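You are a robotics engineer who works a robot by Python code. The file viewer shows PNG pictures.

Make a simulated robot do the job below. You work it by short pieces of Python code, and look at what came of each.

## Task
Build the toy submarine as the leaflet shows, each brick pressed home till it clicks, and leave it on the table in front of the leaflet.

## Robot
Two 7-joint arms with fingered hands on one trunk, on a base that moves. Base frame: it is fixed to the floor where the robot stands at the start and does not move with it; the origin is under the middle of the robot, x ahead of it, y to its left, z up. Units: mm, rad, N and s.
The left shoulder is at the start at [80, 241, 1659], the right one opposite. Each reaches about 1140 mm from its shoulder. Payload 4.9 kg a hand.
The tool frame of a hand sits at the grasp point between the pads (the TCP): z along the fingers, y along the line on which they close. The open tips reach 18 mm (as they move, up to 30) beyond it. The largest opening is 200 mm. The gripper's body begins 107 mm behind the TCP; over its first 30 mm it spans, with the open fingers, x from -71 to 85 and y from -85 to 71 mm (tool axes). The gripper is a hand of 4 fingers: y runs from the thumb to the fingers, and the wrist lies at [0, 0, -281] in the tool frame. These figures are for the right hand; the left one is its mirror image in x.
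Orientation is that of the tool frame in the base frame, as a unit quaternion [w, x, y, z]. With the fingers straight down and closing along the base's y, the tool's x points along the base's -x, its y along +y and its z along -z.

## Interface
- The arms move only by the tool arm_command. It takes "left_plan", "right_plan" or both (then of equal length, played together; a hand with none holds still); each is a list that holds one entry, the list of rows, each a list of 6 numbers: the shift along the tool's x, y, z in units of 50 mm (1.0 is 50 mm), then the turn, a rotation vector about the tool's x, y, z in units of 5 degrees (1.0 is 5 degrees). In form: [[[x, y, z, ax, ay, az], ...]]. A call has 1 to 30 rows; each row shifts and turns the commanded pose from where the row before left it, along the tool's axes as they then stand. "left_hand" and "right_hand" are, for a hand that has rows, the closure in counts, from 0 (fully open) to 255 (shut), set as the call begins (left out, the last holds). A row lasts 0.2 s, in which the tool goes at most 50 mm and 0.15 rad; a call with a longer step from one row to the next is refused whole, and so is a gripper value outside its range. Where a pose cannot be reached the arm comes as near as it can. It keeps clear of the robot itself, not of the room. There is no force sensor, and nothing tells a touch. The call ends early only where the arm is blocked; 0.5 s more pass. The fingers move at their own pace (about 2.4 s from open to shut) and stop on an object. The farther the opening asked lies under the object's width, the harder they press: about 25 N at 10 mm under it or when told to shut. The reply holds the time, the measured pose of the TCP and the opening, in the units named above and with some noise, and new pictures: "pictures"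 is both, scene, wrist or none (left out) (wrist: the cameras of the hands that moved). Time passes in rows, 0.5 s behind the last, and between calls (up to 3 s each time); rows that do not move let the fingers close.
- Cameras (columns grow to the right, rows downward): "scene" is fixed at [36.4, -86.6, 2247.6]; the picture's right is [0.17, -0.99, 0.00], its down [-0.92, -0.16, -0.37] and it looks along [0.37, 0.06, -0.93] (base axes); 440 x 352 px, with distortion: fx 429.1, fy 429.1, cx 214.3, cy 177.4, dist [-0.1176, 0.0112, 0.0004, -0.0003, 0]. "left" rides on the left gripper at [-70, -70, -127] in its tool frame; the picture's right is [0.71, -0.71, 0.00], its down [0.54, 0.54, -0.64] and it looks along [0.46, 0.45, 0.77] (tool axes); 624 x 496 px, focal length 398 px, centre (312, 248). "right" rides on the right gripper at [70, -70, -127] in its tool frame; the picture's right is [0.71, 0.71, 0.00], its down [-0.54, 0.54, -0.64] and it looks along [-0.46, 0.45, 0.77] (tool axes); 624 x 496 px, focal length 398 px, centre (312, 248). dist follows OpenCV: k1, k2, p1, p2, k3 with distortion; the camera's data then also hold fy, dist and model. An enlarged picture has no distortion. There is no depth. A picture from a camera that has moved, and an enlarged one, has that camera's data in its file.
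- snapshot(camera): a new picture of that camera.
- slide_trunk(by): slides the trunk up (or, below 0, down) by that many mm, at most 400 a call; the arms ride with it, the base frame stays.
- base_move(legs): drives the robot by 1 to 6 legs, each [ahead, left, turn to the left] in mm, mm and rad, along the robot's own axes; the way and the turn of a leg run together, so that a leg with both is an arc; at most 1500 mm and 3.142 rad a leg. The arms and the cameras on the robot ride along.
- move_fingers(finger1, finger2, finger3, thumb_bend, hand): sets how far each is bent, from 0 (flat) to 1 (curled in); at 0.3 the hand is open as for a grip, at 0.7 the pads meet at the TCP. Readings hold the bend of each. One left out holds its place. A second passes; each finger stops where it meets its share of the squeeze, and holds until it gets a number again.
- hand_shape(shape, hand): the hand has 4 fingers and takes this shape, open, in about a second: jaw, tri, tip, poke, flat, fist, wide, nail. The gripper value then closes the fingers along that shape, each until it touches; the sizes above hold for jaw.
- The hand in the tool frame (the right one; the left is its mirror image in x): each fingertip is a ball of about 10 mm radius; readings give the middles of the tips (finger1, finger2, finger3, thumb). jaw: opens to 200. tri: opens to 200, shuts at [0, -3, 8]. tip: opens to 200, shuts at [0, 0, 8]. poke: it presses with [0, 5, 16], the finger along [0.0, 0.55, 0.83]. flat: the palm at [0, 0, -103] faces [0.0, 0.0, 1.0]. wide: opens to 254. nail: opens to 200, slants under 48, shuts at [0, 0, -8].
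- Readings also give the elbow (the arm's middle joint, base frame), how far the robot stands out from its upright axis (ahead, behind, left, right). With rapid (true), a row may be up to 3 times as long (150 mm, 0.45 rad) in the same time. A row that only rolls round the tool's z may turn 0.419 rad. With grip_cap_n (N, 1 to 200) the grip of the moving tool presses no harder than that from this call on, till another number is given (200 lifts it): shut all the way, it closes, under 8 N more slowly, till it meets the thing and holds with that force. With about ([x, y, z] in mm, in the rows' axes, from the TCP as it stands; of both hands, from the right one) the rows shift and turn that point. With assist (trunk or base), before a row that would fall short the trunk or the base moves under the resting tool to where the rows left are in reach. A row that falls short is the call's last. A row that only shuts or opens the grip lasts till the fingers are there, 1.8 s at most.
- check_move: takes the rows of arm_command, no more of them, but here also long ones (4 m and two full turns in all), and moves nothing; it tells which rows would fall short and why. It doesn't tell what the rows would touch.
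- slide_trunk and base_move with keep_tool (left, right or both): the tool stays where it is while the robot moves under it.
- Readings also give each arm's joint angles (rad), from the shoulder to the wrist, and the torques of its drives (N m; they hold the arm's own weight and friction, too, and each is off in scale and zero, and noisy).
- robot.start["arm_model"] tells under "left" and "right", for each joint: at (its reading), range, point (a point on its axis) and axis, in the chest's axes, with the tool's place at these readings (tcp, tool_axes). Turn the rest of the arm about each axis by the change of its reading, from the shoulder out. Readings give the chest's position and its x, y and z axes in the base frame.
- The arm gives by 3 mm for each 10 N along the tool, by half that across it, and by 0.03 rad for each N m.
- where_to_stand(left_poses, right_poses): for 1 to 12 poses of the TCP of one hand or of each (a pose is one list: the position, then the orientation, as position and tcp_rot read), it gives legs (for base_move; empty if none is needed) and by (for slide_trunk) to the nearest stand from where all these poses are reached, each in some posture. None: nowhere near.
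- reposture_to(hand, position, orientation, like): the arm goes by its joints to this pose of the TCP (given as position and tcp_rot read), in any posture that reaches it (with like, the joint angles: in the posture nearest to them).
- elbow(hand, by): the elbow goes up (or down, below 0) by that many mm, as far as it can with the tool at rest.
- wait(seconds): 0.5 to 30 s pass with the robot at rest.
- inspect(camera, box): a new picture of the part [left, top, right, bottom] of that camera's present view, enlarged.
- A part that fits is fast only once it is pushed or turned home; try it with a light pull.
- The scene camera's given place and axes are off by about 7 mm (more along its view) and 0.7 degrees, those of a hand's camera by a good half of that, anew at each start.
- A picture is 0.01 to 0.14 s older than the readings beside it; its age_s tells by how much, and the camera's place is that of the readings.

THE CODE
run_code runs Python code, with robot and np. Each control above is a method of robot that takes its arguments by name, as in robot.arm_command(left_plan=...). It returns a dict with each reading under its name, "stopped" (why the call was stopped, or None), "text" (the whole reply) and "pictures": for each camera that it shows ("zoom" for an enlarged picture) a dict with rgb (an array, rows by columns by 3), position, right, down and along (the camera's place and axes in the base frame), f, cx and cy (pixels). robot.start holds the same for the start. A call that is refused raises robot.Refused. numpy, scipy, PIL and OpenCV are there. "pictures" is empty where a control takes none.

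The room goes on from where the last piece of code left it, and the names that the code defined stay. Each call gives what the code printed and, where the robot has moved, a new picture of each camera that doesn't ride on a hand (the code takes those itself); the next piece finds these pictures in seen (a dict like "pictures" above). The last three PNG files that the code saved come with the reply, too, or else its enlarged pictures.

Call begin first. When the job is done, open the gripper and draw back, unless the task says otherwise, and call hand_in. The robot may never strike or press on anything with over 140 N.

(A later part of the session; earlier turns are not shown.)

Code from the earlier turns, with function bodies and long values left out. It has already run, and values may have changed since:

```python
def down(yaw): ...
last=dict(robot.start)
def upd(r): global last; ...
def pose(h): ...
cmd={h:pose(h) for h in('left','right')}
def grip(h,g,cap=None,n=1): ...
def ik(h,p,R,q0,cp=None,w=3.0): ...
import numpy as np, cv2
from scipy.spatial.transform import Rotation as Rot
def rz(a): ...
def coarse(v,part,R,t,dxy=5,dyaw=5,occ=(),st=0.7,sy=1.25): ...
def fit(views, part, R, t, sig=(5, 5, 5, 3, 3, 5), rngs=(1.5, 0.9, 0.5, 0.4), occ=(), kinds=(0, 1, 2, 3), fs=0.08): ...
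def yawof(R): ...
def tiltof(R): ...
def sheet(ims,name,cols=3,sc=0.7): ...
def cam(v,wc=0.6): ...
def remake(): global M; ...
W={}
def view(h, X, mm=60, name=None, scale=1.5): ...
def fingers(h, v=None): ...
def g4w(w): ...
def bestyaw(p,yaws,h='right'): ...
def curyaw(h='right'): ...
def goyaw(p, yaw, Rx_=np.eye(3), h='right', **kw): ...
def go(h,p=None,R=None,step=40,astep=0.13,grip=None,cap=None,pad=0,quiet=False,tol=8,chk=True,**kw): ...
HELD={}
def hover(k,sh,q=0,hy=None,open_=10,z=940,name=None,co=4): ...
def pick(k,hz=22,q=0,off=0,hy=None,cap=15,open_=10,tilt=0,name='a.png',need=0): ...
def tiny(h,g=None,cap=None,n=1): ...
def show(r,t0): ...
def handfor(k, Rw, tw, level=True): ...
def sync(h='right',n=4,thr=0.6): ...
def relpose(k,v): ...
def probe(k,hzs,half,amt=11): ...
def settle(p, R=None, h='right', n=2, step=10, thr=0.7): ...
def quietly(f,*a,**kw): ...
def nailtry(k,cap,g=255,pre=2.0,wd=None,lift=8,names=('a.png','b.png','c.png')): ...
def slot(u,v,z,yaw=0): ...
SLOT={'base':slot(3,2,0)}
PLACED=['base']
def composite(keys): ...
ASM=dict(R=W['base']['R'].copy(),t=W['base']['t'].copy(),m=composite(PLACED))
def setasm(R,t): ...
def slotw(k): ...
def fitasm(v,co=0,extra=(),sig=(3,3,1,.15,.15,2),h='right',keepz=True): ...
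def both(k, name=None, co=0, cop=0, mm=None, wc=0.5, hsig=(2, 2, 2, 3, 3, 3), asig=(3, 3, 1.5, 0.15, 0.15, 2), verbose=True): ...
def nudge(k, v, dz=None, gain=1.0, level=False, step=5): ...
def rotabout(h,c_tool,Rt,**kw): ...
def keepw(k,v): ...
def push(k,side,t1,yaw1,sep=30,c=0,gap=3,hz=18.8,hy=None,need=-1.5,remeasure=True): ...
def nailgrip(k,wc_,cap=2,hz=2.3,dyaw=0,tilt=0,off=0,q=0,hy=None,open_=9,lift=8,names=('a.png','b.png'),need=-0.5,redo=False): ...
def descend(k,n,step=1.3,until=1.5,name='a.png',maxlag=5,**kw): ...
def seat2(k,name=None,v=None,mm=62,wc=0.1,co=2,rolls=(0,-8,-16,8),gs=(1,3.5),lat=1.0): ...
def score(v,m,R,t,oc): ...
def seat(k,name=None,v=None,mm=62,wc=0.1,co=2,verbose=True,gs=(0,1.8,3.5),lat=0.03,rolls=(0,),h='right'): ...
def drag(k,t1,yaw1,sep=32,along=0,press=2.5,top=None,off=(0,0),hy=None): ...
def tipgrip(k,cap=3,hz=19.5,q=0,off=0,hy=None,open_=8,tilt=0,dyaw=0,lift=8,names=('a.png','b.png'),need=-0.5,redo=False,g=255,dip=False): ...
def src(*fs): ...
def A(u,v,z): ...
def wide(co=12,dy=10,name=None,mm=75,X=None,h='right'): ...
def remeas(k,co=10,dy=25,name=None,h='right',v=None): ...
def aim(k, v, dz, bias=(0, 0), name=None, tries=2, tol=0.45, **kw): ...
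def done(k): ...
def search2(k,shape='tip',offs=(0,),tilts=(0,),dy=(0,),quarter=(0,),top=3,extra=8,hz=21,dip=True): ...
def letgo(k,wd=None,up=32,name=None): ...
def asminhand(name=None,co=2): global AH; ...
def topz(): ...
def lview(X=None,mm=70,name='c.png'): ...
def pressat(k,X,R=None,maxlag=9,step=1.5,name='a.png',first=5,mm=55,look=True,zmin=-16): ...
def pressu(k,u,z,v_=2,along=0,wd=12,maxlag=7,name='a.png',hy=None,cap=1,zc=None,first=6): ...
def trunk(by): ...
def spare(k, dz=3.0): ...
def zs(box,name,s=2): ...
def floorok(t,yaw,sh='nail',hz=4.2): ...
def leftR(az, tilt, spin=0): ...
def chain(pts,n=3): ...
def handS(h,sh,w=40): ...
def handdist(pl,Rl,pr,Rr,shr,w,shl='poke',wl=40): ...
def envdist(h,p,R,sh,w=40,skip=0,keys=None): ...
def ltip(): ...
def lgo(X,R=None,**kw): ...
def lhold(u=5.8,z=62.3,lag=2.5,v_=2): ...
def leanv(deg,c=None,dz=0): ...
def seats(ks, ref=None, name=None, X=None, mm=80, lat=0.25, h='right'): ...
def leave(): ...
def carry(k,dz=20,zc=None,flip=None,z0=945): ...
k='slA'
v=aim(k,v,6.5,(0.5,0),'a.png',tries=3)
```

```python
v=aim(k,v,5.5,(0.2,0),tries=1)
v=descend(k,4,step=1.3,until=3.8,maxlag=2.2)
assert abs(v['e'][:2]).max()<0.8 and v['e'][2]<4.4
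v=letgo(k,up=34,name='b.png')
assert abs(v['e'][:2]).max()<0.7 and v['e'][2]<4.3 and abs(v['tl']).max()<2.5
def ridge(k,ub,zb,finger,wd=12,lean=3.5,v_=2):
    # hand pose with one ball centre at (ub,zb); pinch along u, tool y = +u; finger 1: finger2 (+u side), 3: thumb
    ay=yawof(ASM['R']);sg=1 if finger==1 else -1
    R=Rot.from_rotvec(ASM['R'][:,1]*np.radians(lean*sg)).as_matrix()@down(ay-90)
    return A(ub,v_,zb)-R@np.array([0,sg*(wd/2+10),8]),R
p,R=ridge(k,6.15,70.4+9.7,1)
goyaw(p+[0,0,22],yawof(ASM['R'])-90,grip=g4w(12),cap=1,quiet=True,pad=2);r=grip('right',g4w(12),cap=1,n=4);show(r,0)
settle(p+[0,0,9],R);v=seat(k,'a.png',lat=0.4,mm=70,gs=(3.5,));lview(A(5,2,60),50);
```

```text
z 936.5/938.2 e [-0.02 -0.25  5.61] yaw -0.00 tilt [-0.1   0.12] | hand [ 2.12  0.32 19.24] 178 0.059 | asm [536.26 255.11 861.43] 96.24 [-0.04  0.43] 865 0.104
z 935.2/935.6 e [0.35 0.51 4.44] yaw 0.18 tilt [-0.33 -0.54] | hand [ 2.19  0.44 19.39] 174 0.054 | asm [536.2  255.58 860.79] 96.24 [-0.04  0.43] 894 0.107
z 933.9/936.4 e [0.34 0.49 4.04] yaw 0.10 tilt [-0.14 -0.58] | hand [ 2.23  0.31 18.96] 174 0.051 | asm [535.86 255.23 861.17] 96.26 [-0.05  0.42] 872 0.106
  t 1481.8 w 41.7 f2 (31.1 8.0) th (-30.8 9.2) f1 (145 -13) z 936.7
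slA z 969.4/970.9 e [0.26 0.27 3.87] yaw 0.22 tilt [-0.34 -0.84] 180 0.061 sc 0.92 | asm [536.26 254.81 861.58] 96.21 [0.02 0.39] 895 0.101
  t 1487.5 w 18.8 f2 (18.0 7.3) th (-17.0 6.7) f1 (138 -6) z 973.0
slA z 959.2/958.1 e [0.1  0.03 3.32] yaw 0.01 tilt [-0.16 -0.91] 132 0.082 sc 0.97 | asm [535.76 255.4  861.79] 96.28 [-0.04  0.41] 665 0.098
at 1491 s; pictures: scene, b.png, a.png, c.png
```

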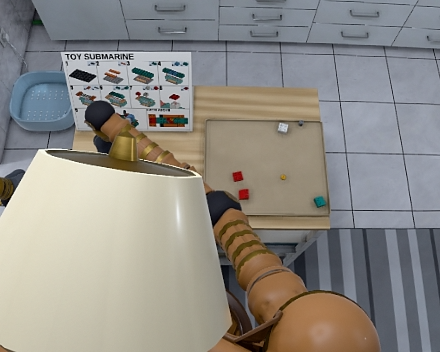

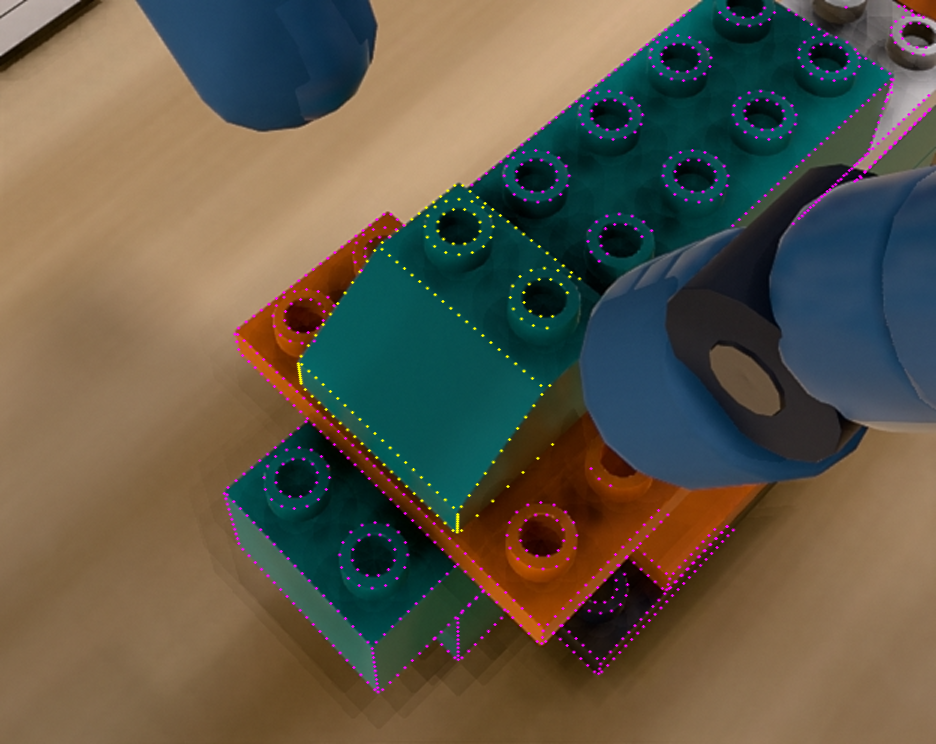

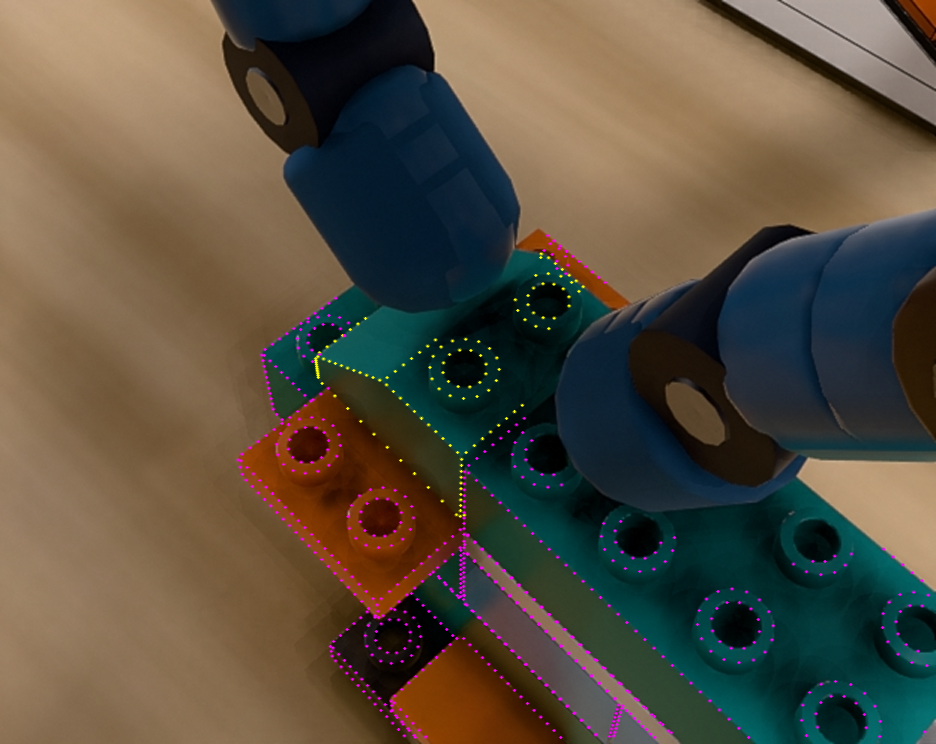

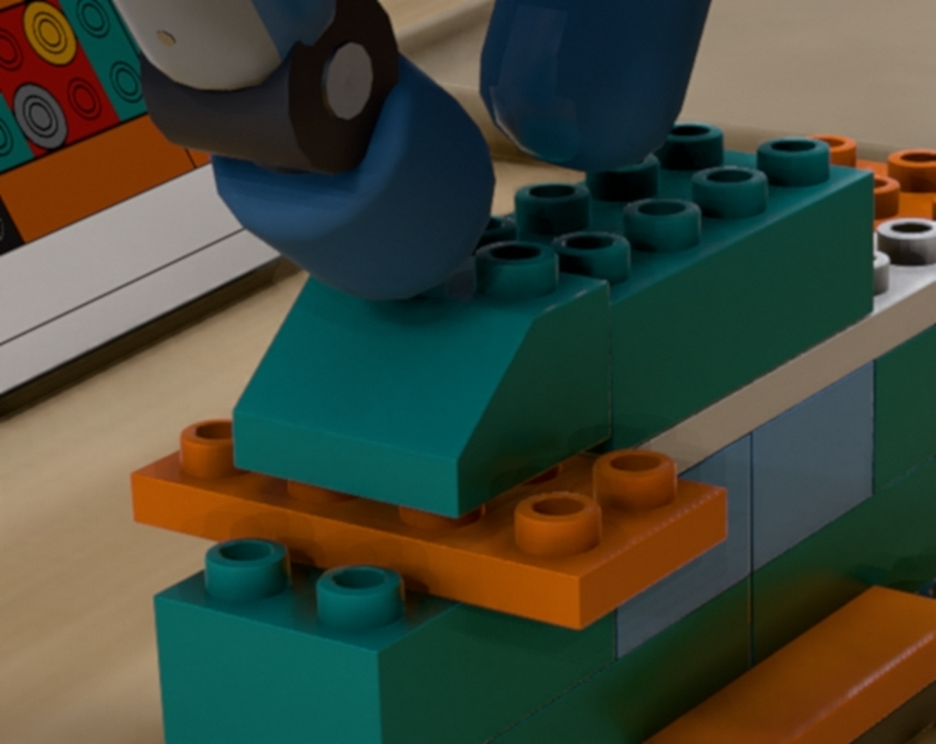

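```python
def ballA(i,h='right'):
    p,R=pose(h);L=ASM['R'].T@(p+R@np.array(last[h+'_fingertips'][i])-ASM['t']);return np.array([L[0]/16+3,L[1]/16+2,L[2]])
def presswatch(k,i,n=10,step=1.2,maxlag=9,name='a.png',also=None,stop=None):
    for j in range(n):
        go('right',cmd['right'][0]-[0,0,step],quiet=True,pad=1,tol=30);lag=pose('right')[0][2]-cmd['right'][0][2]
        m=M[W[k]['ty']];v=cam(view('right',slotw(k)[1]+[0,0,10],62),0.0);others=[q for q in PLACED if q!=k and q!=also];am=composite(others);fo=fingers('right',v)+fingers('left')
        Rs,ts=slotw(k);R,t=coarse(v,am,ASM['R'],ASM['t'],1.5,1,fo+[('p',m,Rs,ts)]);R,t,ia=fit([v],am,R,t,sig=(3,3,2,1,1,2),occ=fo+[('p',m,Rs,ts)],rngs=(1.5,1,.6,.4));setasm(rz(yawof(R)),np.r_[t[:2],ASM['t'][2]])
        out={}
        for q in [k]+([also] if also else []):
            mq=M[W[q]['ty']];Rq,tq=R@SLOT[q][0],t+R@SLOT[q][1];best=None;oc=fo+[('p',am,R,t)]+([('p',m,Rs,ts)] if q!=k else [])
            for g in ((0,1.7,3.3) if q==k else (0,)):
                Rw,tw,ii=fit([v],mq,Rq,tq+[0,0,g],sig=(.4,.4,3,4,4,.5),occ=oc,rngs=(1.5,1,.6,.4),fs=0.12);sc=score(v,mq,Rw,tw,oc)
                if best is None or sc>best[0]:best=(sc,Rw,tw)
            out[q]=(R.T@(best[2]-tq),tiltof(R.T@best[1]@SLOT[q][0].T))
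        print('lag %.1f ball'%lag,ballA(i),'|',*['%s %s %s'%(q,*o) for q,o in out.items()],'| asm',t[:2].round(1),tiltof(R))
        if lag>maxlag or (stop and stop(out,R)):break
    a=view('right',slotw(k)[1]+[0,0,10],55);b=view('left',slotw(k)[1],55);sheet([a['rgb'][::-1,::-1],b['rgb'][::-1,::-1]],name,cols=2,sc=1.0)
show(last,0);b=ballA(1);print(b,ballA(3))
go('right',cmd['right'][0]+ASM['R']@np.array([(6.15-b[0])*16,(2-b[1])*16,-3]),quiet=True,pad=1)
presswatch(k,1,n=12,maxlag=8,stop=lambda o,R:np.abs(tiltof(R)).max()>2.5)
```

```text
t 1489.1 w 18.8 f2 (18.0 7.3) th (-17.0 6.7) f1 (138 -6) z 958.1
[ 6.23  1.99 88.67] [ 4.05  2.   91.3 ]
lag -0.4 ball [ 6.15  2.   85.17] | slA [0.11 0.05 3.4 ] [-0.41 -0.94] | asm [535.5 254.8] [-0.13  0.45]
lag -1.1 ball [ 6.07  2.   83.58] | slA [0.11 0.04 3.32] [-0.32 -0.96] | asm [536.1 255.3] [-0.16  0.48]
lag -0.3 ball [ 6.11  1.99 83.18] | slA [0.14 0.05 3.29] [-0.19 -1.01] | asm [536.1 255.2] [-0.17  0.41]
lag 0.1 ball [ 6.08  2.05 83.51] | slA [0.12 0.06 3.2 ] [-0.2  -1.57] | asm [536.4 256.5] [-0.19  0.43]
lag 1.0 ball [ 6.07  2.05 83.24] | slA [0.05 0.08 3.14] [-0.18 -1.73] | asm [536.4 256.5] [-0.19  0.45]
lag 2.2 ball [ 6.11  2.04 83.36] | slA [0.13 0.05 2.97] [-0.35 -1.73] | asm [535.7 255.2] [-0.11  0.45]
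lag 0.5 ball [ 6.14  2.03 81.5 ] | slA [0.06 0.08 2.98] [-0.25 -1.78] | asm [536.  255.5] [-0.12  0.53]
lag 1.4 ball [ 6.13  2.03 81.2 ] | slA [0.05 0.04 2.83] [-0.16 -1.8 ] | asm [536.  255.5] [-0.12  0.56]
lag 3.4 ball [ 6.11  2.   82.66] | slA [0.11 0.05 2.8 ] [-0.2  -1.91] | asm [536.2 255.8] [-0.19  0.5 ]
lag 4.3 ball [ 6.11  2.   82.39] | slA [0.12 0.06 2.68] [-0.26 -1.89] | asm [536.3 255.9] [-0.14  0.48]
lag 4.5 ball [ 6.07  1.99 81.89] | slA [ 0.18 -0.    2.48] [-0.24 -1.98] | asm [536.1 255.9] [-0.19  0.56]
lag 5.5 ball [ 6.07  1.99 81.69] | slA [0.12 0.03 2.41] [-0.08 -1.88] | asm [536.1 255.9] [-0.15  0.54]
at 1515 s; pictures: scene, a.png
```

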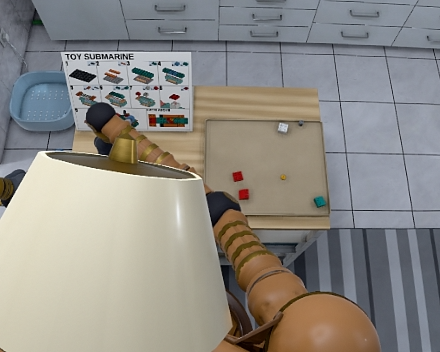

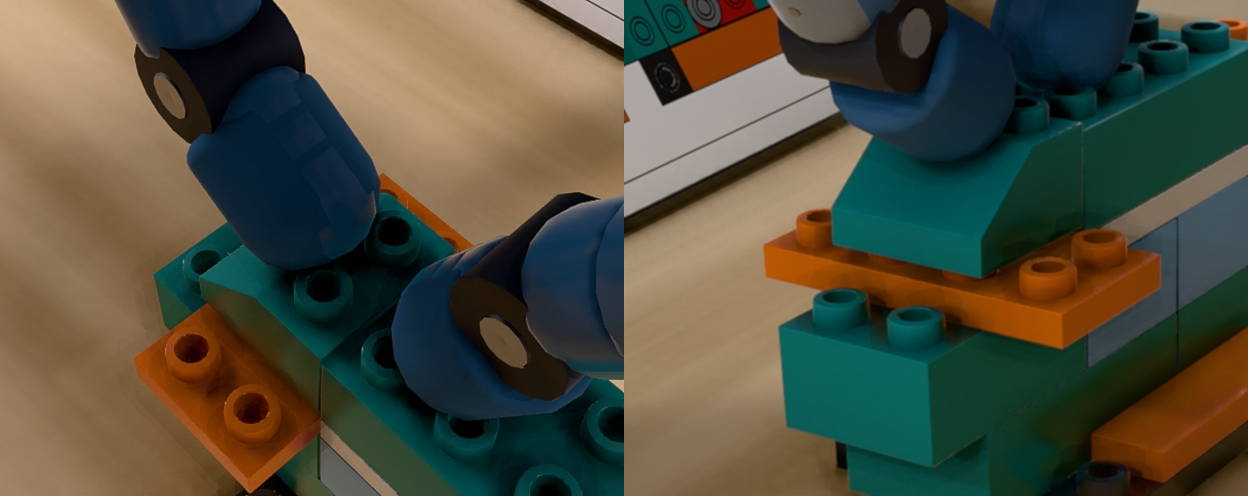

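```python
show(last,0);print(ballA(3))
presswatch(k,1,n=8,step=1.3,maxlag=10,stop=lambda o,R:np.abs(tiltof(R)).max()>2.5);show(last,0);print(ballA(3))
```

```text
t 1513.8 w 20.2 f2 (13.7 3.8) th (-17.0 6.7) f1 (138 -6) z 947.3
[ 4.14  1.95 80.39]
lag 6.7 ball [ 6.05  1.98 81.56] | slA [0.08 0.08 2.4 ] [-0.14 -1.94] | asm [536.1 256.1] [-0.19  0.51]
lag 7.8 ball [ 6.04  1.98 81.36] | slA [0.12 0.04 2.22] [-0.08 -1.93] | asm [536.1 256.2] [-0.12  0.5 ]
lag 8.9 ball [ 6.01  1.97 81.11] | slA [0.16 0.09 2.06] [ 0.07 -1.95] | asm [536.  254.5] [-0.24  0.52]
lag 10.0 ball [ 6.    1.97 80.91] | slA [0.14 0.05 1.91] [ 0.02 -1.86] | asm [536.  254.7] [-0.19  0.52]
  t 1523.0 w 20.8 f2 (13.7 3.8) th (-17.0 6.7) f1 (138 -6) z 946.6
[ 4.07  1.92 79.8 ]
at 1524 s; pictures: scene, a.png
```

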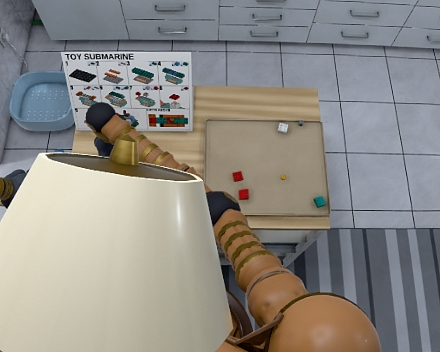

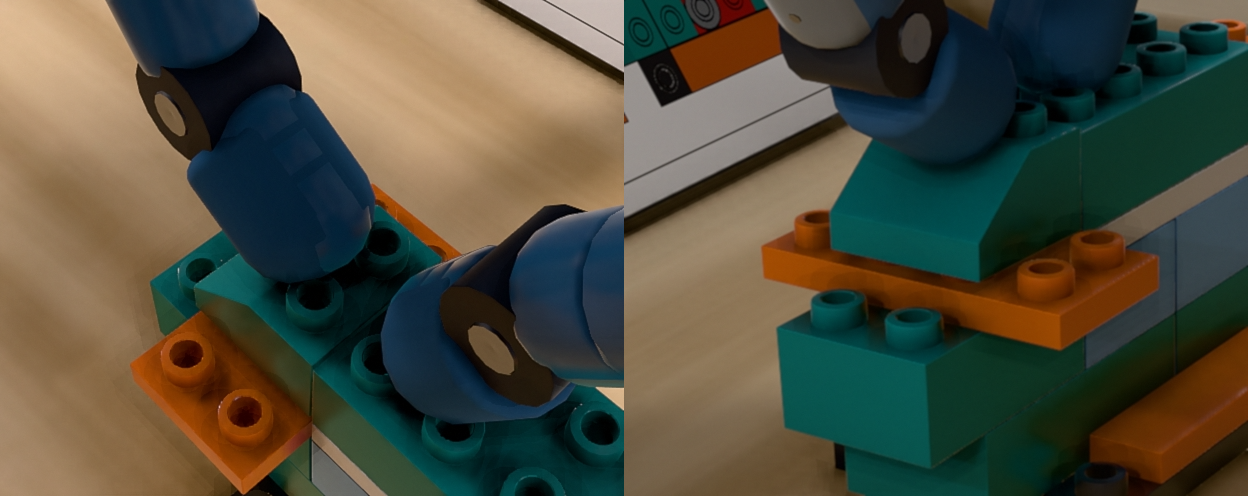

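```python
go('right',cmd['right'][0]+[0,0,34],down(yawof(ASM['R'])-90),step=48,quiet=True,tol=30)
grip('right',g4w(40),cap=3,n=4);wide(co=5,dy=3,X=A(4,2,55))
pressu(k,6.2,70.4,along=90,wd=7,first=6,maxlag=11,zc=972)
done(k);wide(co=8,dy=6,X=A(4,2,55));v=seat(k,'b.png',mm=70,lat=0.2);lview(A(5,2,55),55);
```

```text
asm [536.5  255.31 861.78] 96.19 [-0.11  0.35] 1338 0.09 sc 0.89
w 8.5
press 4.5/4.7 3.0/3.2 1.5/2.5 0.0/2.9 -1.5/2.6 -3.0/2.1 -4.5/0.2 -6.0/0.0 -7.5/-0.7 -9.0/-0.9 -10.5/-1.2 -12.0/0.6 torques 20.0 1.45
  t 1544.8 w 6.3 f2 (12.9 7.7) th (-11.6 7.7) f1 (146 -13) z 950.1
  t 1545.5 w 6.4 f2 (16.2 10.1) th (-15.1 9.1) f1 (146 -13) z 970.8
asm [535.94 255.67 861.81] 96.20 [-0.09  0.36] 1523 0.097 sc 0.97
slA z 971.5/970.6 e [ 0.03 -0.08  0.09] yaw -0.17 tilt [-0.1  -0.06] 199 0.053 sc 0.97 | asm [535.48 255.37 861.53] 96.22 [-0.02  0.4 ] 811 0.081
at 1547 s; pictures: scene, a.png, b.png, c.png
```

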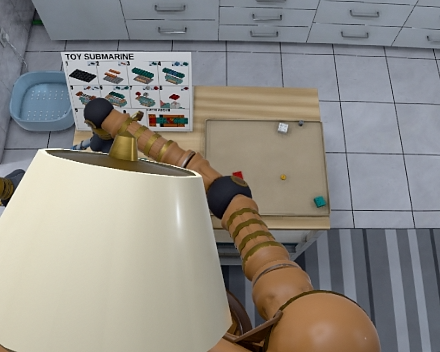

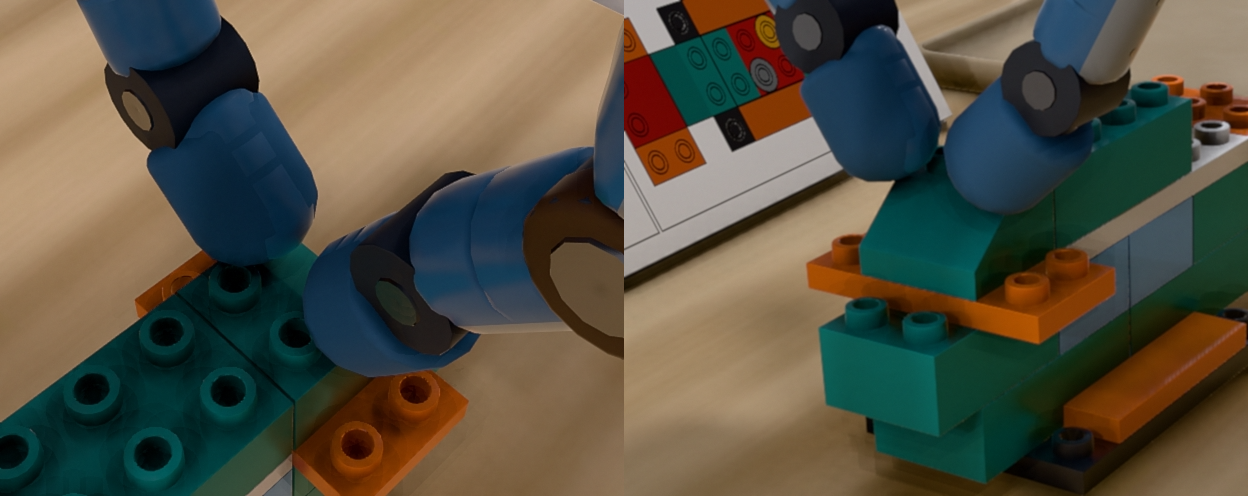

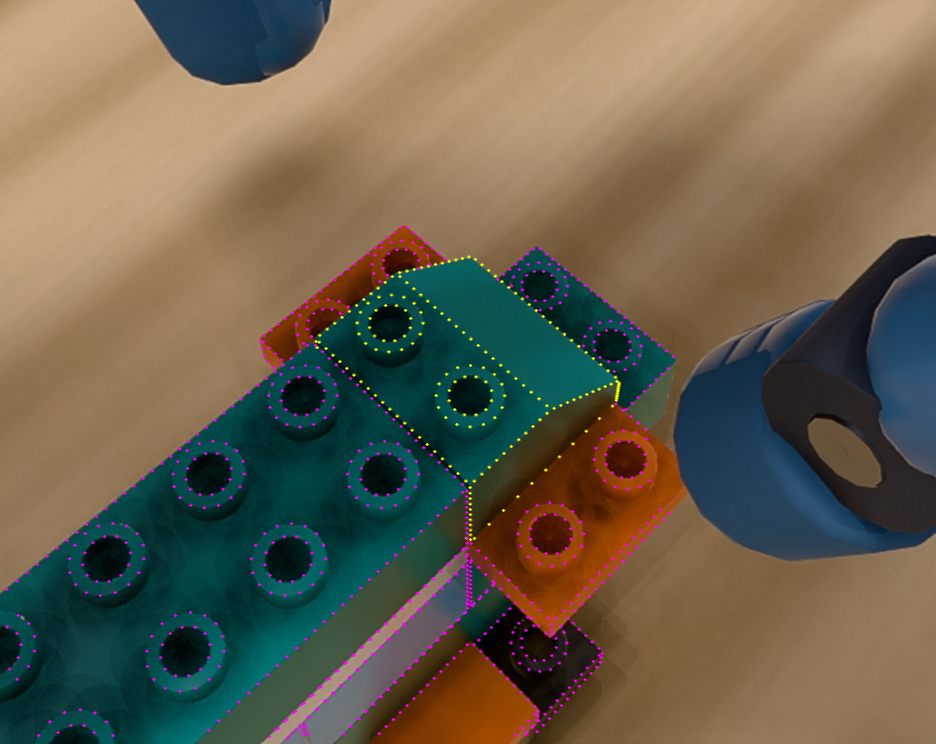

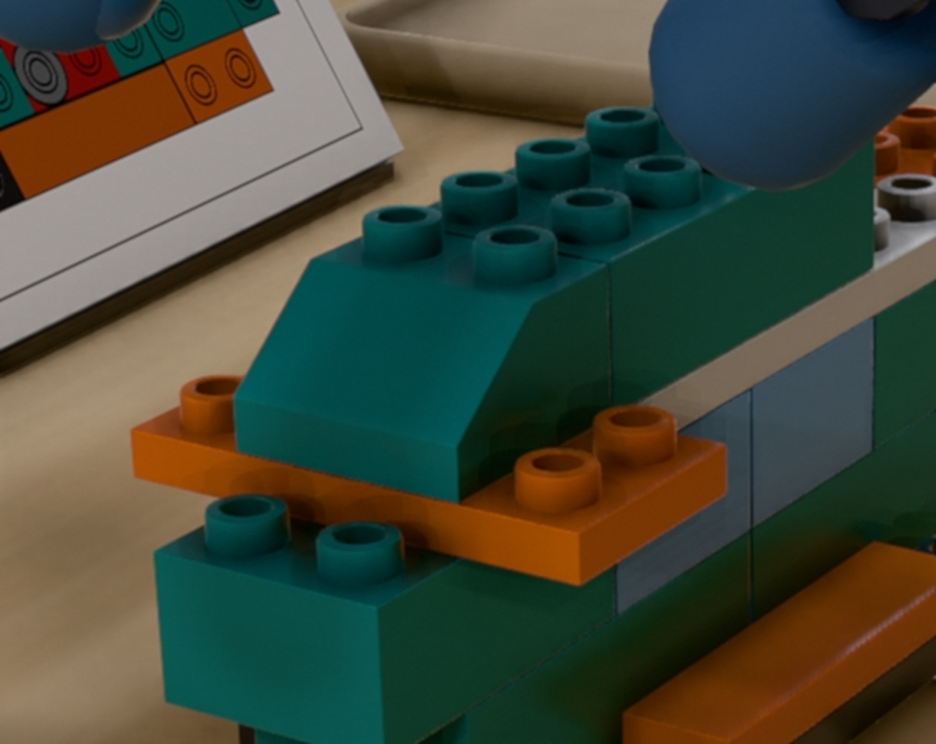

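```python
go('right',cmd['right'][0]+[0,0,3],quiet=True);goyaw(A(3,2,112),-84,quiet=True)
leave()
hy,wd=hover('slB','tip',open_=30,name='c.png')
search2('slB',quarter=(0,),dy=(0,-5,5),tilts=(0,),offs=(-2,),extra=7,hz=21,top=3)
tipgrip('slB',cap=3,hz=21,off=-2,open_=7,dip=True,need=1.5);print(curyaw())
```

```text
slB [ 538.26 -373.24  866.65] yaw -59.42 tilt [ 0.   -0.03] 192 0.05 [0.13 0.05 0.24]
slB c 2.1 q 0 off -2 tilt 0 dyaw 5  clear: [('rim3', 2.1, (0, -32)), ('rim2', 3.9, (0, -32)), ('yel', 92.5, (0, 48)), ('slR', 121.4, (143, 0))]
slB c 1.2 q 0 off -2 tilt 0 dyaw 0  clear: [('rim3', 1.2, (0, -32)), ('rim2', 6.2, (0, -32)), ('yel', 95.5, (0, 48)), ('slR', 111.5, (143, 0))]
slB c 0.5 q 0 off -2 tilt 0 dyaw -5  clear: [('rim3', 0.5, (0, -32)), ('rim2', 8.6, (0, -32)), ('yel', 98.8, (0, 48)), ('slR', 102.9, (143, 0))]
slB [ 538.46 -373.27  866.53] yaw -59.45 tilt [ 0.01 -0.02] 187 0.043 [0.13 0.05 0.24]
  clear: [('rim3', 1.3, (0, -32)), ('rim2', 6.1, (0, -32)), ('yel', 95.5, (0, 48)), ('slR', 111.4, (143, 0))]
Traceback (most recent call last):
  File "code192", line 5, in <module>
    tipgrip('slB',cap=3,hz=21,off=-2,open_=7,dip=True,need=1.5);print(curyaw())
    ~~~~~~~^^^^^^^^^^^^^^^^^^^^^^^^^^^^^^^^^^^^^^^^^^^^^^^^^^^^
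  File "code99", line 10, in tipgrip
    assert clearance(p,R,'tip',wd,ex=[k],dip=dip)>need,'no room'
           ^^^^^^^^^^^^^^^^^^^^^^^^^^^^^^^^^^^^^^^^^^^
AssertionError: no room
at 1562 s; pictures: scene, c.png
```

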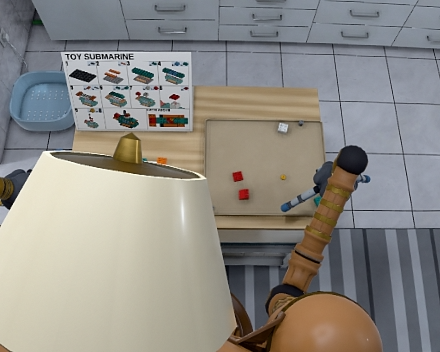

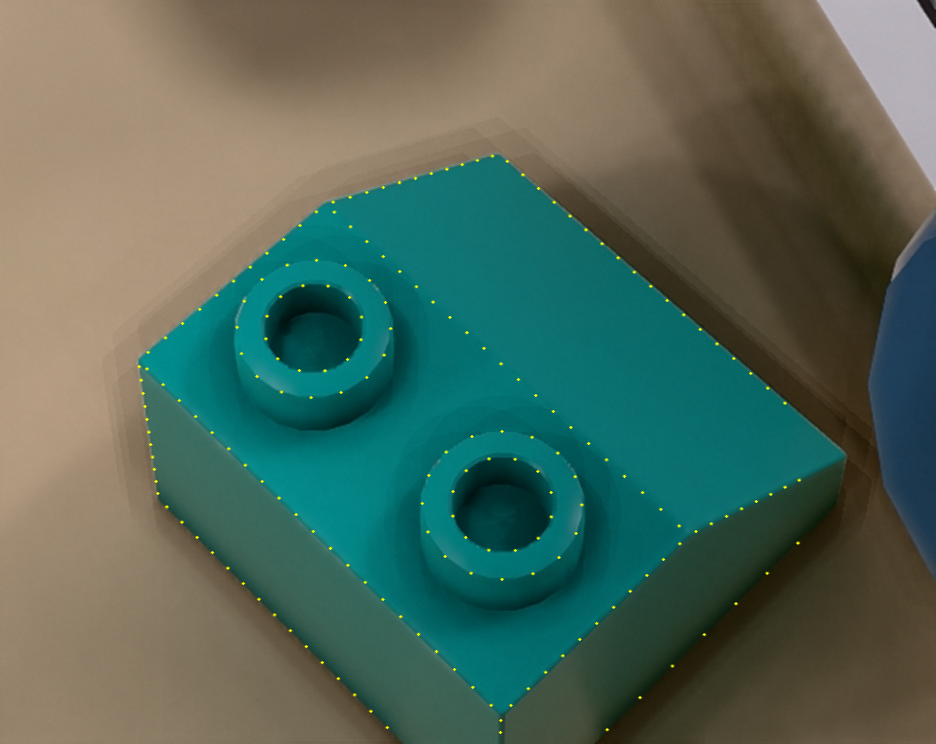

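```python
tipgrip('slB',cap=3,hz=21.3,off=-2,open_=6,dyaw=4,dip=True,need=1.5);print(curyaw())
```

```text
slB [ 538.58 -373.26  866.51] yaw -59.49 tilt [ 0.01 -0.01] 186 0.041 [0.13 0.05 0.24]
  clear: [('rim3', 2.7, (0, -31)), ('rim2', 4.6, (0, -31)), ('yel', 93.4, (0, 48)), ('slR', 119.1, (143, 0))]
before [-2.34  0.54 21.16]
  t 0.0 w 37.9 f2 (29.3 8.1) th (-27.6 7.9) f1 (146 -14) z 887.9
  t 1.2 w 27.5 f2 (23.5 8.0) th (-23.2 8.0) f1 (136 -4) z 888.0
  t 1.9 w 27.5 f2 (23.5 8.0) th (-23.2 8.0) f1 (131 -3) z 888.0
  t 2.6 w 27.5 f2 (23.5 8.0) th (-23.2 8.0) f1 (131 -3) z 888.1
closed [-2.4   0.14 21.18] [ 0.27 -0.5 ]
  t 3.8 w 27.5 f2 (23.5 8.0) th (-23.2 8.0) f1 (131 -3) z 894.9
in hand slB [-2.35  0.01 21.1 ] rel yaw -3.66 tilt(world) [ 0.11 -0.29] z 874.7 {'n': 166, 'med': 0.038, 'sd': array([0.37, 0.08, 0.38, 0.21, 0.28, 0.22])}
  t 5.3 w 27.5 f2 (23.5 8.0) th (-23.2 8.0) f1 (131 -3) z 894.9
in hand slB [-2.35  0.   21.1 ] rel yaw -3.67 tilt(world) [ 0.11 -0.29] z 874.7 {'n': 166, 'med': 0.039, 'sd': array([0.37, 0.08, 0.38, 0.21, 0.28, 0.22])}
-55.49001768993772
at 1572 s; pictures: scene, a.png, b.png
```

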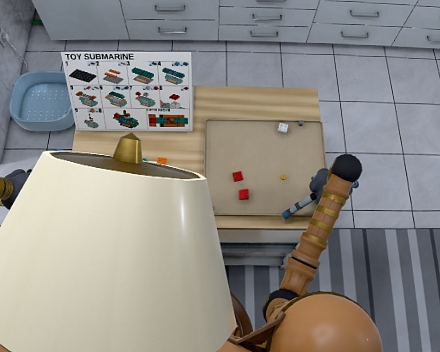

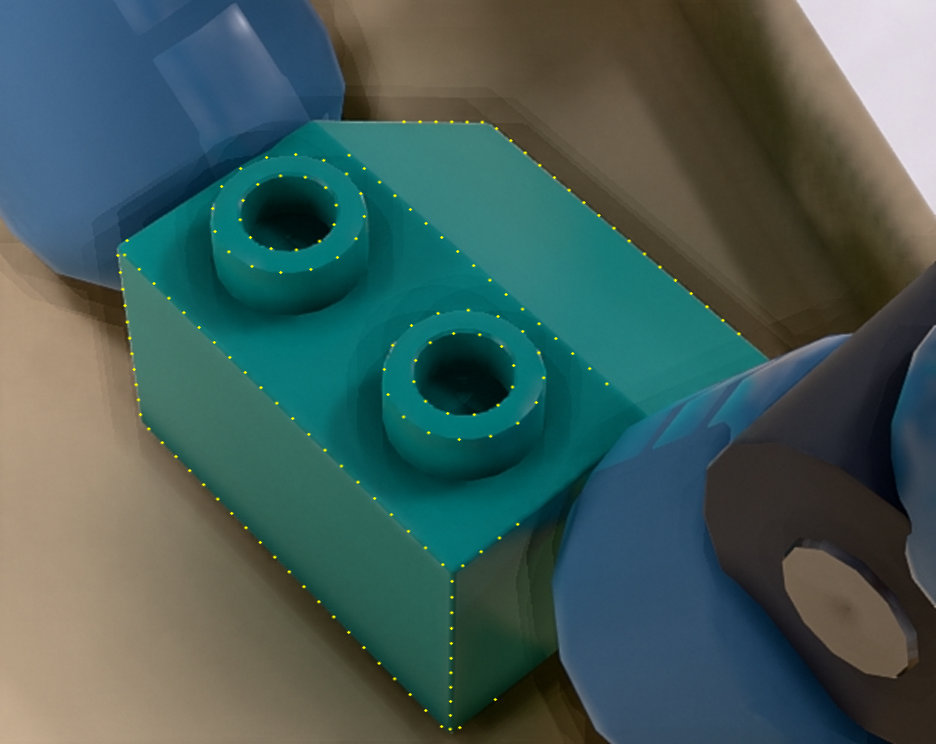

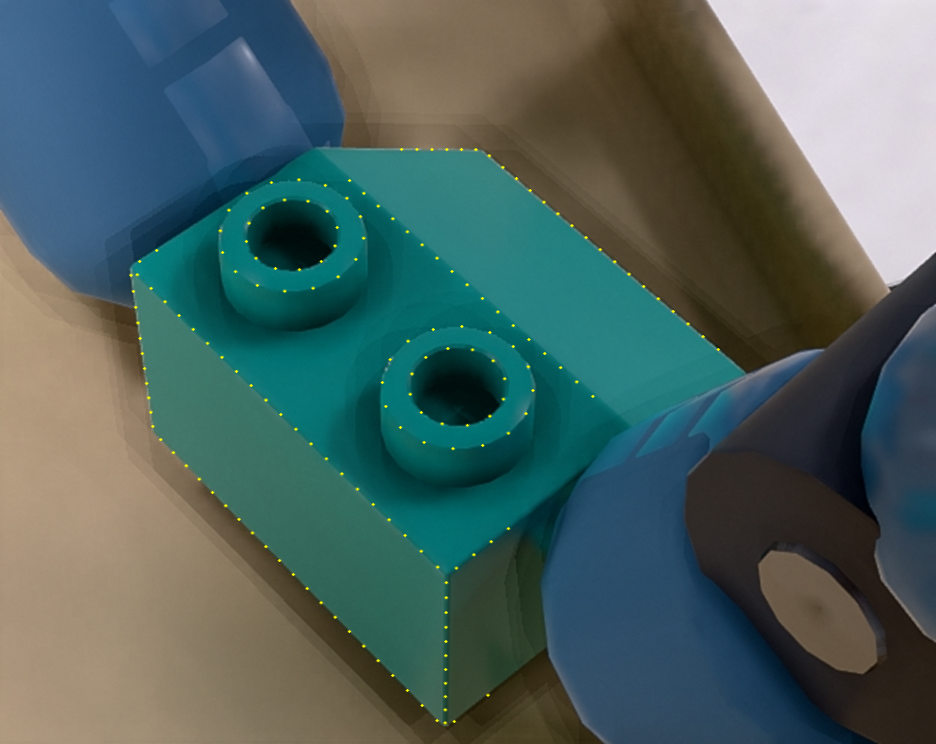

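```python
k='slB';SLOT[k]=slot(0,2,51.2,180)
carry(k,dz=32);spare(k)
v=both(k,co=4,cop=2,mm=75)
v=aim(k,v,25,(-2,0),tol=0.8);v=aim(k,v,13,(-1.4,0),tol=0.8);v=aim(k,v,6,(-0.4,0),'a.png',tries=3)
assert abs(v['e'][:2]).max()<1.0
v=descend(k,4,step=1.3,until=3.8,maxlag=2.2)
assert abs(v['e'][:2]).max()<0.8 and v['e'][2]<4.4
v=letgo(k,up=34,name='b.png');lview(A(0,2,55),55);
```

```text
hy -80.1129655348444 [('t24b', 5.2), ('wpl', 7.0), ('oplB', 10.4)] [-0.524, 0.508, -0.346, 1.354, 0.185, -1.84, 0.702]
spare [(10.6, 'slA'), (72.8, 'oplB')] [130.8, -0.4, -3.0] [-130.9, -0.5, -2.2]
z 965.4/966.5 e [ 0.47  0.34 33.06] yaw 0.63 tilt [ 0.14 -0.22] | hand [-2.7   0.76 21.03] 167 0.053 | asm [536.25 254.77 860.68] 96.11 [-0.05  0.4 ] 831 0.096
z 957.3/959.3 e [-2.05  0.75 25.89] yaw 0.07 tilt [ 0.21 -0.09] | hand [-2.56  0.55 20.66] 168 0.062 | asm [536.73 254.86 860.93] 96.05 [-0.06  0.35] 615 0.087
z 944.4/946.3 e [-0.41 -0.07 14.03] yaw -0.07 tilt [ 0.37 -0.04] | hand [-2.26  0.09 20.07] 163 0.056 | asm [536.83 255.55 860.86] 96.14 [0.02 0.41] 632 0.087
z 943.4/944.9 e [-1.42 -0.06 11.99] yaw 0.10 tilt [-0.39 -0.05] | hand [-2.45  0.07 20.36] 161 0.06 | asm [536.3  254.93 861.31] 96.04 [-0.02  0.4 ] 642 0.081
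z 937.4/939.7 e [-0.25 -0.15  6.57] yaw 0.14 tilt [-0.55  0.14] | hand [-2.28  0.03 20.1 ] 157 0.069 | asm [536.43 255.42 861.71] 96.00 [0.   0.43] 690 0.08
z 936.1/938.4 e [-0.25  0.4   5.56] yaw 0.03 tilt [-0.57  0.1 ] | hand [-2.17 -0.07 19.91] 159 0.067 | asm [536.5 255.2 861.7] 95.99 [0.01 0.44] 708 0.084
Traceback (most recent call last):
  File "code194", line 7, in <module>
    assert abs(v['e'][:2]).max()<0.8 and v['e'][2]<4.4
           ^^^^^^^^^^^^^^^^^^^^^^^^^^^^^^^^^^^^^^^^^^^
AssertionError
at 1585 s; pictures: scene, a.png
```

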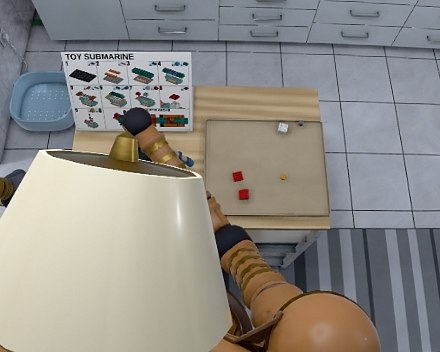

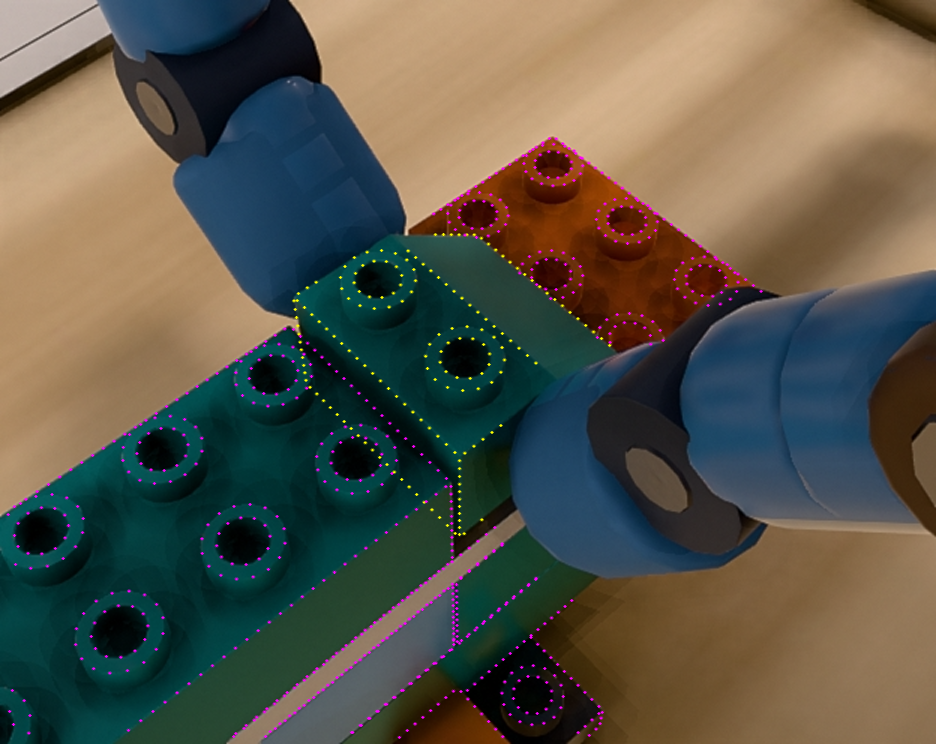

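```python
sync(n=3)
v=descend(k,4,step=1.2,until=3.8,maxlag=2.2)
assert abs(v['e'][:2]).max()<0.8 and v['e'][2]<4.4
v=letgo(k,up=34,name='b.png')
assert abs(v['e'][:2]).max()<0.7 and v['e'][2]<4.3 and abs(v['tl']).max()<2.5
pressu(k,-0.17,70.4,along=90,wd=7,first=7,maxlag=10,zc=972)
done(k);wide(co=8,dy=6,X=A(1.5,2,55));v=seat(k,'b.png',mm=70,lat=0.2);lview(A(0,2,55),55);
```

```text
sync [-0.    1.1   2.27  0.   -0.    0.35]
z 937.2/937.0 e [0.19 0.42 4.25] yaw -0.02 tilt [-0.32  0.06] | hand [-2.34 -0.18 20.14] 152 0.069 | asm [535.94 255.45 861.63] 96.29 [-0.    0.43] 724 0.082
z 936.0/936.6 e [0.19 0.4  3.99] yaw 0.11 tilt [-0.25  0.56] | hand [-2.55 -0.27 19.63] 156 0.052 | asm [536.7  255.32 861.93] 96.11 [0.02 0.43] 733 0.081
z 934.8/936.1 e [0.23 0.39 3.99] yaw 0.11 tilt [-0.45  0.51] | hand [-2.32 -0.02 19.15] 155 0.06 | asm [536.19 255.26 861.73] 96.10 [0.09 0.4 ] 730 0.078
z 933.6/935.4 e [0.31 0.54 4.01] yaw 0.15 tilt [-0.21  0.56] | hand [-2.49 -0.26 18.65] 157 0.055 | asm [536.09 254.81 861.5 ] 96.09 [0.07 0.41] 728 0.08
  t 1589.7 w 45.3 f2 (31.1 7.7) th (-31.1 8.2) f1 (143 -11) z 934.1
slB z 968.4/967.8 e [-0.18  0.1   3.27] yaw 0.08 tilt [-0.06  0.95] 158 0.053 sc 0.97 | asm [536.   255.23 862.04] 96.17 [-0.02  0.4 ] 776 0.077
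w 7.6
press 5.5/6.7 4.0/4.1 2.5/4.7 1.0/3.8 -0.5/3.4 -2.0/1.3 -3.5/0.6 -5.0/0.3 -6.5/0.1 -8.0/0.3 -9.5/-1.2 -11.0/-1.3 -12.5/-1.4 torques 17.82 3.32
  t 1605.9 w 10.9 f2 (11.4 5.9) th (-11.6 6.2) f1 (142 -10) z 948.1
  t 1606.6 w 9.7 f2 (12.2 7.4) th (-14.5 7.3) f1 (142 -10) z 972.1
asm [535.21 255.05 860.94] 96.26 [0.06 0.48] 1598 0.09 sc 0.94
slB z 971.5/971.9 e [-0.17 -0.02 -0.11] yaw -0.07 tilt [0.18 0.21] 195 0.067 sc 0.97 | asm [535.84 255.21 860.71] 96.24 [0.06 0.44] 921 0.084
at 1608 s; pictures: scene, a.png, b.png, c.png
```

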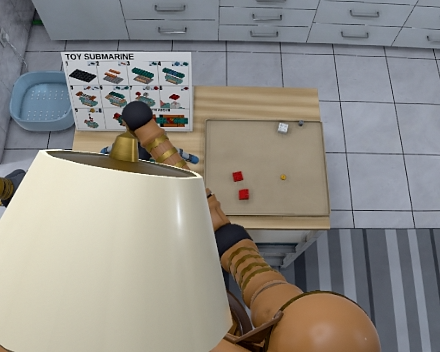

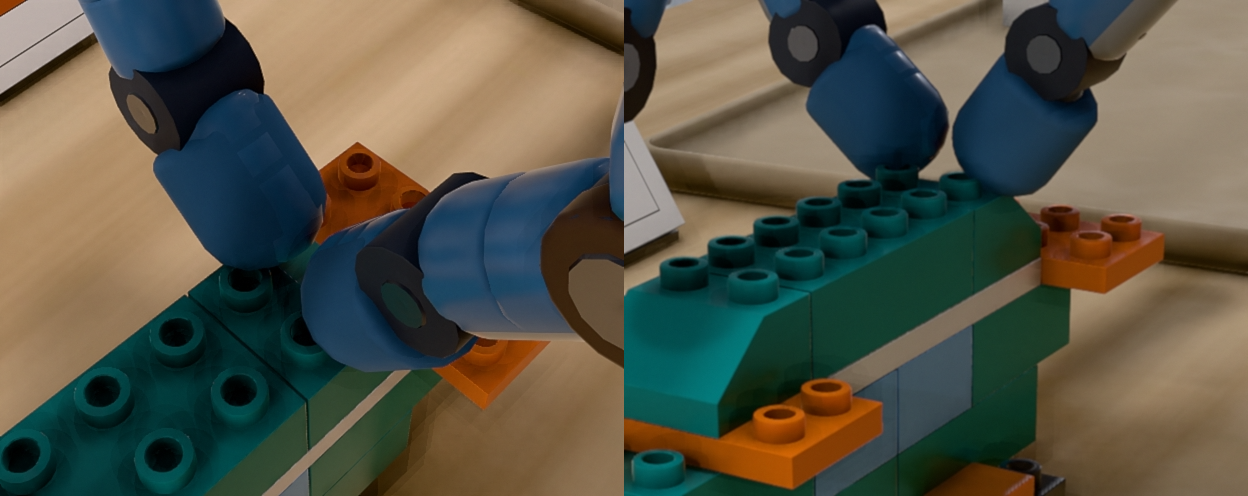

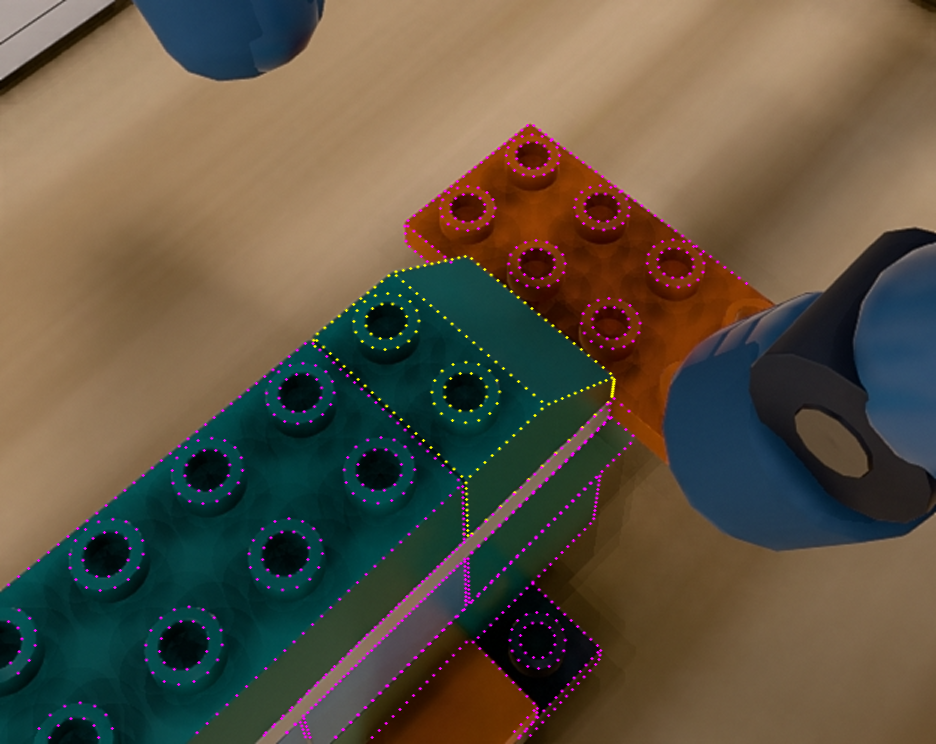

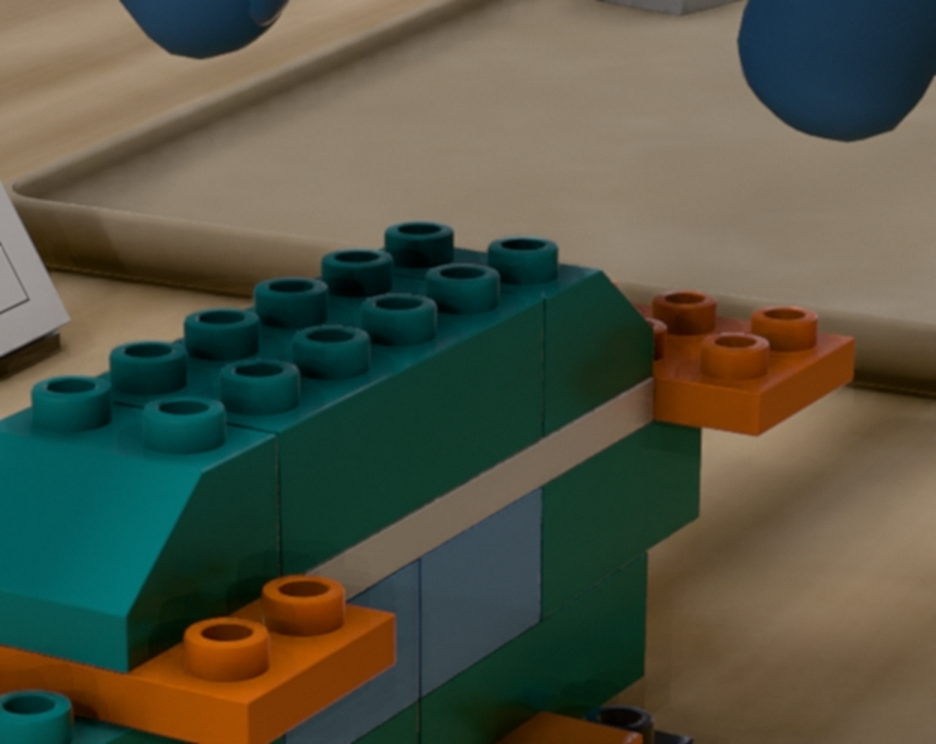

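```python
ay=yawof(ASM['R']);res=[]
for flip in (-180,0):
  for dy in (-8,0,8):
    pr=A(-1.35,2,74.6+8);Rr=down(ay+flip+dy)
    for (uu,vv,zz) in [(4,2,81.4),(3,2,81.4),(5,2,81.4),(6,3.5,64),(7.5,2,57.7)]:
      for az in range(95,200,15):
        for tl in (45,55,62):
          for sp in (0,30,45,60,90):
            R=leftR(az,tl,sp);p=A(uu,vv,zz)-R@[0,0,8];d=min(handdist(p,R,pr+[0,0,z],Rr,'tip',7)[0] for z in(0,12))
            if d>8:
                e=envdist('left',p,R,'poke',skip=4)
                if e[0][1]>1:res.append((d,flip,dy,uu,vv,az,tl,sp,e[0],p,R))
res.sort(key=lambda r:-r[0]);print(len(res));n=0
for r in res:
    q=ik('left',r[-2],r[-1],np.array(last['left_joint angles']))
    if q[1]<0.5 and abs(q[0][6])<2.9:
        print(r[:9],q[0].round(2));n+=1
        if n>14:break
```

```text
62
(np.float64(25.7), 0, -8, 6, 3.5, 170, 62, 60, ('slA', 1.3)) [-0.69 -0.77  0.46  2.05 -0.02 -0.29 -1.72]
(np.float64(25.6), -180, -8, 6, 3.5, 170, 55, 0, ('slA', 2.5)) [-1.05 -0.9   0.54  2.11 -0.28 -0.51 -2.26]
(np.float64(25.6), 0, -8, 6, 3.5, 170, 55, 0, ('slA', 2.5)) [-1.05 -0.9   0.54  2.11 -0.28 -0.51 -2.26]
(np.float64(25.3), -180, -8, 6, 3.5, 155, 55, 0, ('slA', 2.3)) [-1.26 -1.06  0.62  2.05 -0.14 -0.29 -2.3 ]
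(np.float64(25.3), 0, -8, 6, 3.5, 155, 55, 0, ('slA', 2.3)) [-1.26 -1.06  0.62  2.05 -0.14 -0.29 -2.3 ]
(np.float64(24.9), -180, -8, 6, 3.5, 170, 62, 45, ('slA', 1.4)) [-0.76 -0.79  0.47  2.05 -0.18 -0.29 -1.78]
(np.float64(24.9), 0, -8, 6, 3.5, 170, 62, 45, ('slA', 1.4)) [-0.76 -0.79  0.47  2.05 -0.18 -0.29 -1.78]
(np.float64(24.0), 0, -8, 6, 3.5, 185, 55, 45, ('slA', 2.6)) [-0.54 -0.67  0.31  2.14 -0.32 -0.63 -1.72]
(np.float64(22.7), 0, -8, 6, 3.5, 185, 62, 60, ('slA', 4.8)) [-0.34 -0.66  0.21  2.08 -0.42 -0.42 -1.47]
(np.float64(21.9), -180, -8, 6, 3.5, 170, 62, 30, ('slA', 2.1)) [-0.83 -0.82  0.48  2.05 -0.33 -0.31 -1.86]
(np.float64(21.9), 0, -8, 6, 3.5, 170, 62, 30, ('slA', 2.1)) [-0.83 -0.82  0.48  2.05 -0.33 -0.31 -1.86]
(np.float64(21.4), -180, -8, 6, 3.5, 185, 62, 45, ('slA', 4.1)) [-0.44 -0.68  0.25  2.08 -0.52 -0.45 -1.58]
(np.float64(21.4), 0, -8, 6, 3.5, 185, 62, 45, ('slA', 4.1)) [-0.44 -0.68  0.25  2.08 -0.52 -0.45 -1.58]
(np.float64(17.9), -180, -8, 6, 3.5, 185, 55, 0, ('slA', 2.6)) [-0.89 -0.76  0.43  2.14 -0.49 -0.74 -2.13]
(np.float64(17.9), 0, -8, 6, 3.5, 185, 55, 0, ('slA', 2.6)) [-0.89 -0.76  0.43  2.14 -0.49 -0.74 -2.13]
at 1608 s; pictures: none, as the robot has not moved
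```

```python
go('right',A(-3,2,118),down(ay-180),quiet=True)
r=grip('right',g4w(7),cap=1,n=8);show(r,0);print(last['right_bend'])
r=upd(robot.move_fingers(finger1=0.4,hand='right'));print(last['right_fingertips'],last['right_bend'],last['right_width'],last['right_shape'])
r=upd(robot.wait(seconds=1.5));print(last['right_fingertips'],last['right_bend'],last['right_width'])
r=tiny('right',n=2);print(last['right_fingertips'],last['right_bend'],last['right_width'],last['right_shape'])
lview(A(0,2,90),110);
```

```text
t 1611.9 w 7.9 f2 (13.2 7.3) th (-13.8 7.8) f1 (145 -12) z 980.2
[0.0, 0.69, 0.0, 0.68]
[[139.1, -0.3, -7.3], [-0.3, 13.2, 7.3], [-146.4, -0.4, -13.2], [-0.2, -13.8, 7.8]] [0.0, 0.69, 0.0, 0.68] 126.0 fingers
[[129.2, 0.3, -1.2], [-0.3, 13.2, 7.3], [-146.4, -0.4, -13.2], [-0.2, -13.8, 7.8]] [0.17, 0.69, 0.0, 0.68] 114.5
[[124.2, 0.1, 2.1], [-0.3, 13.2, 7.3], [-146.4, -0.4, -13.2], [-0.2, -13.8, 7.8]] [0.21, 0.69, 0.0, 0.68] 109.6 fingers
at 1616 s; pictures: scene, c.png
```

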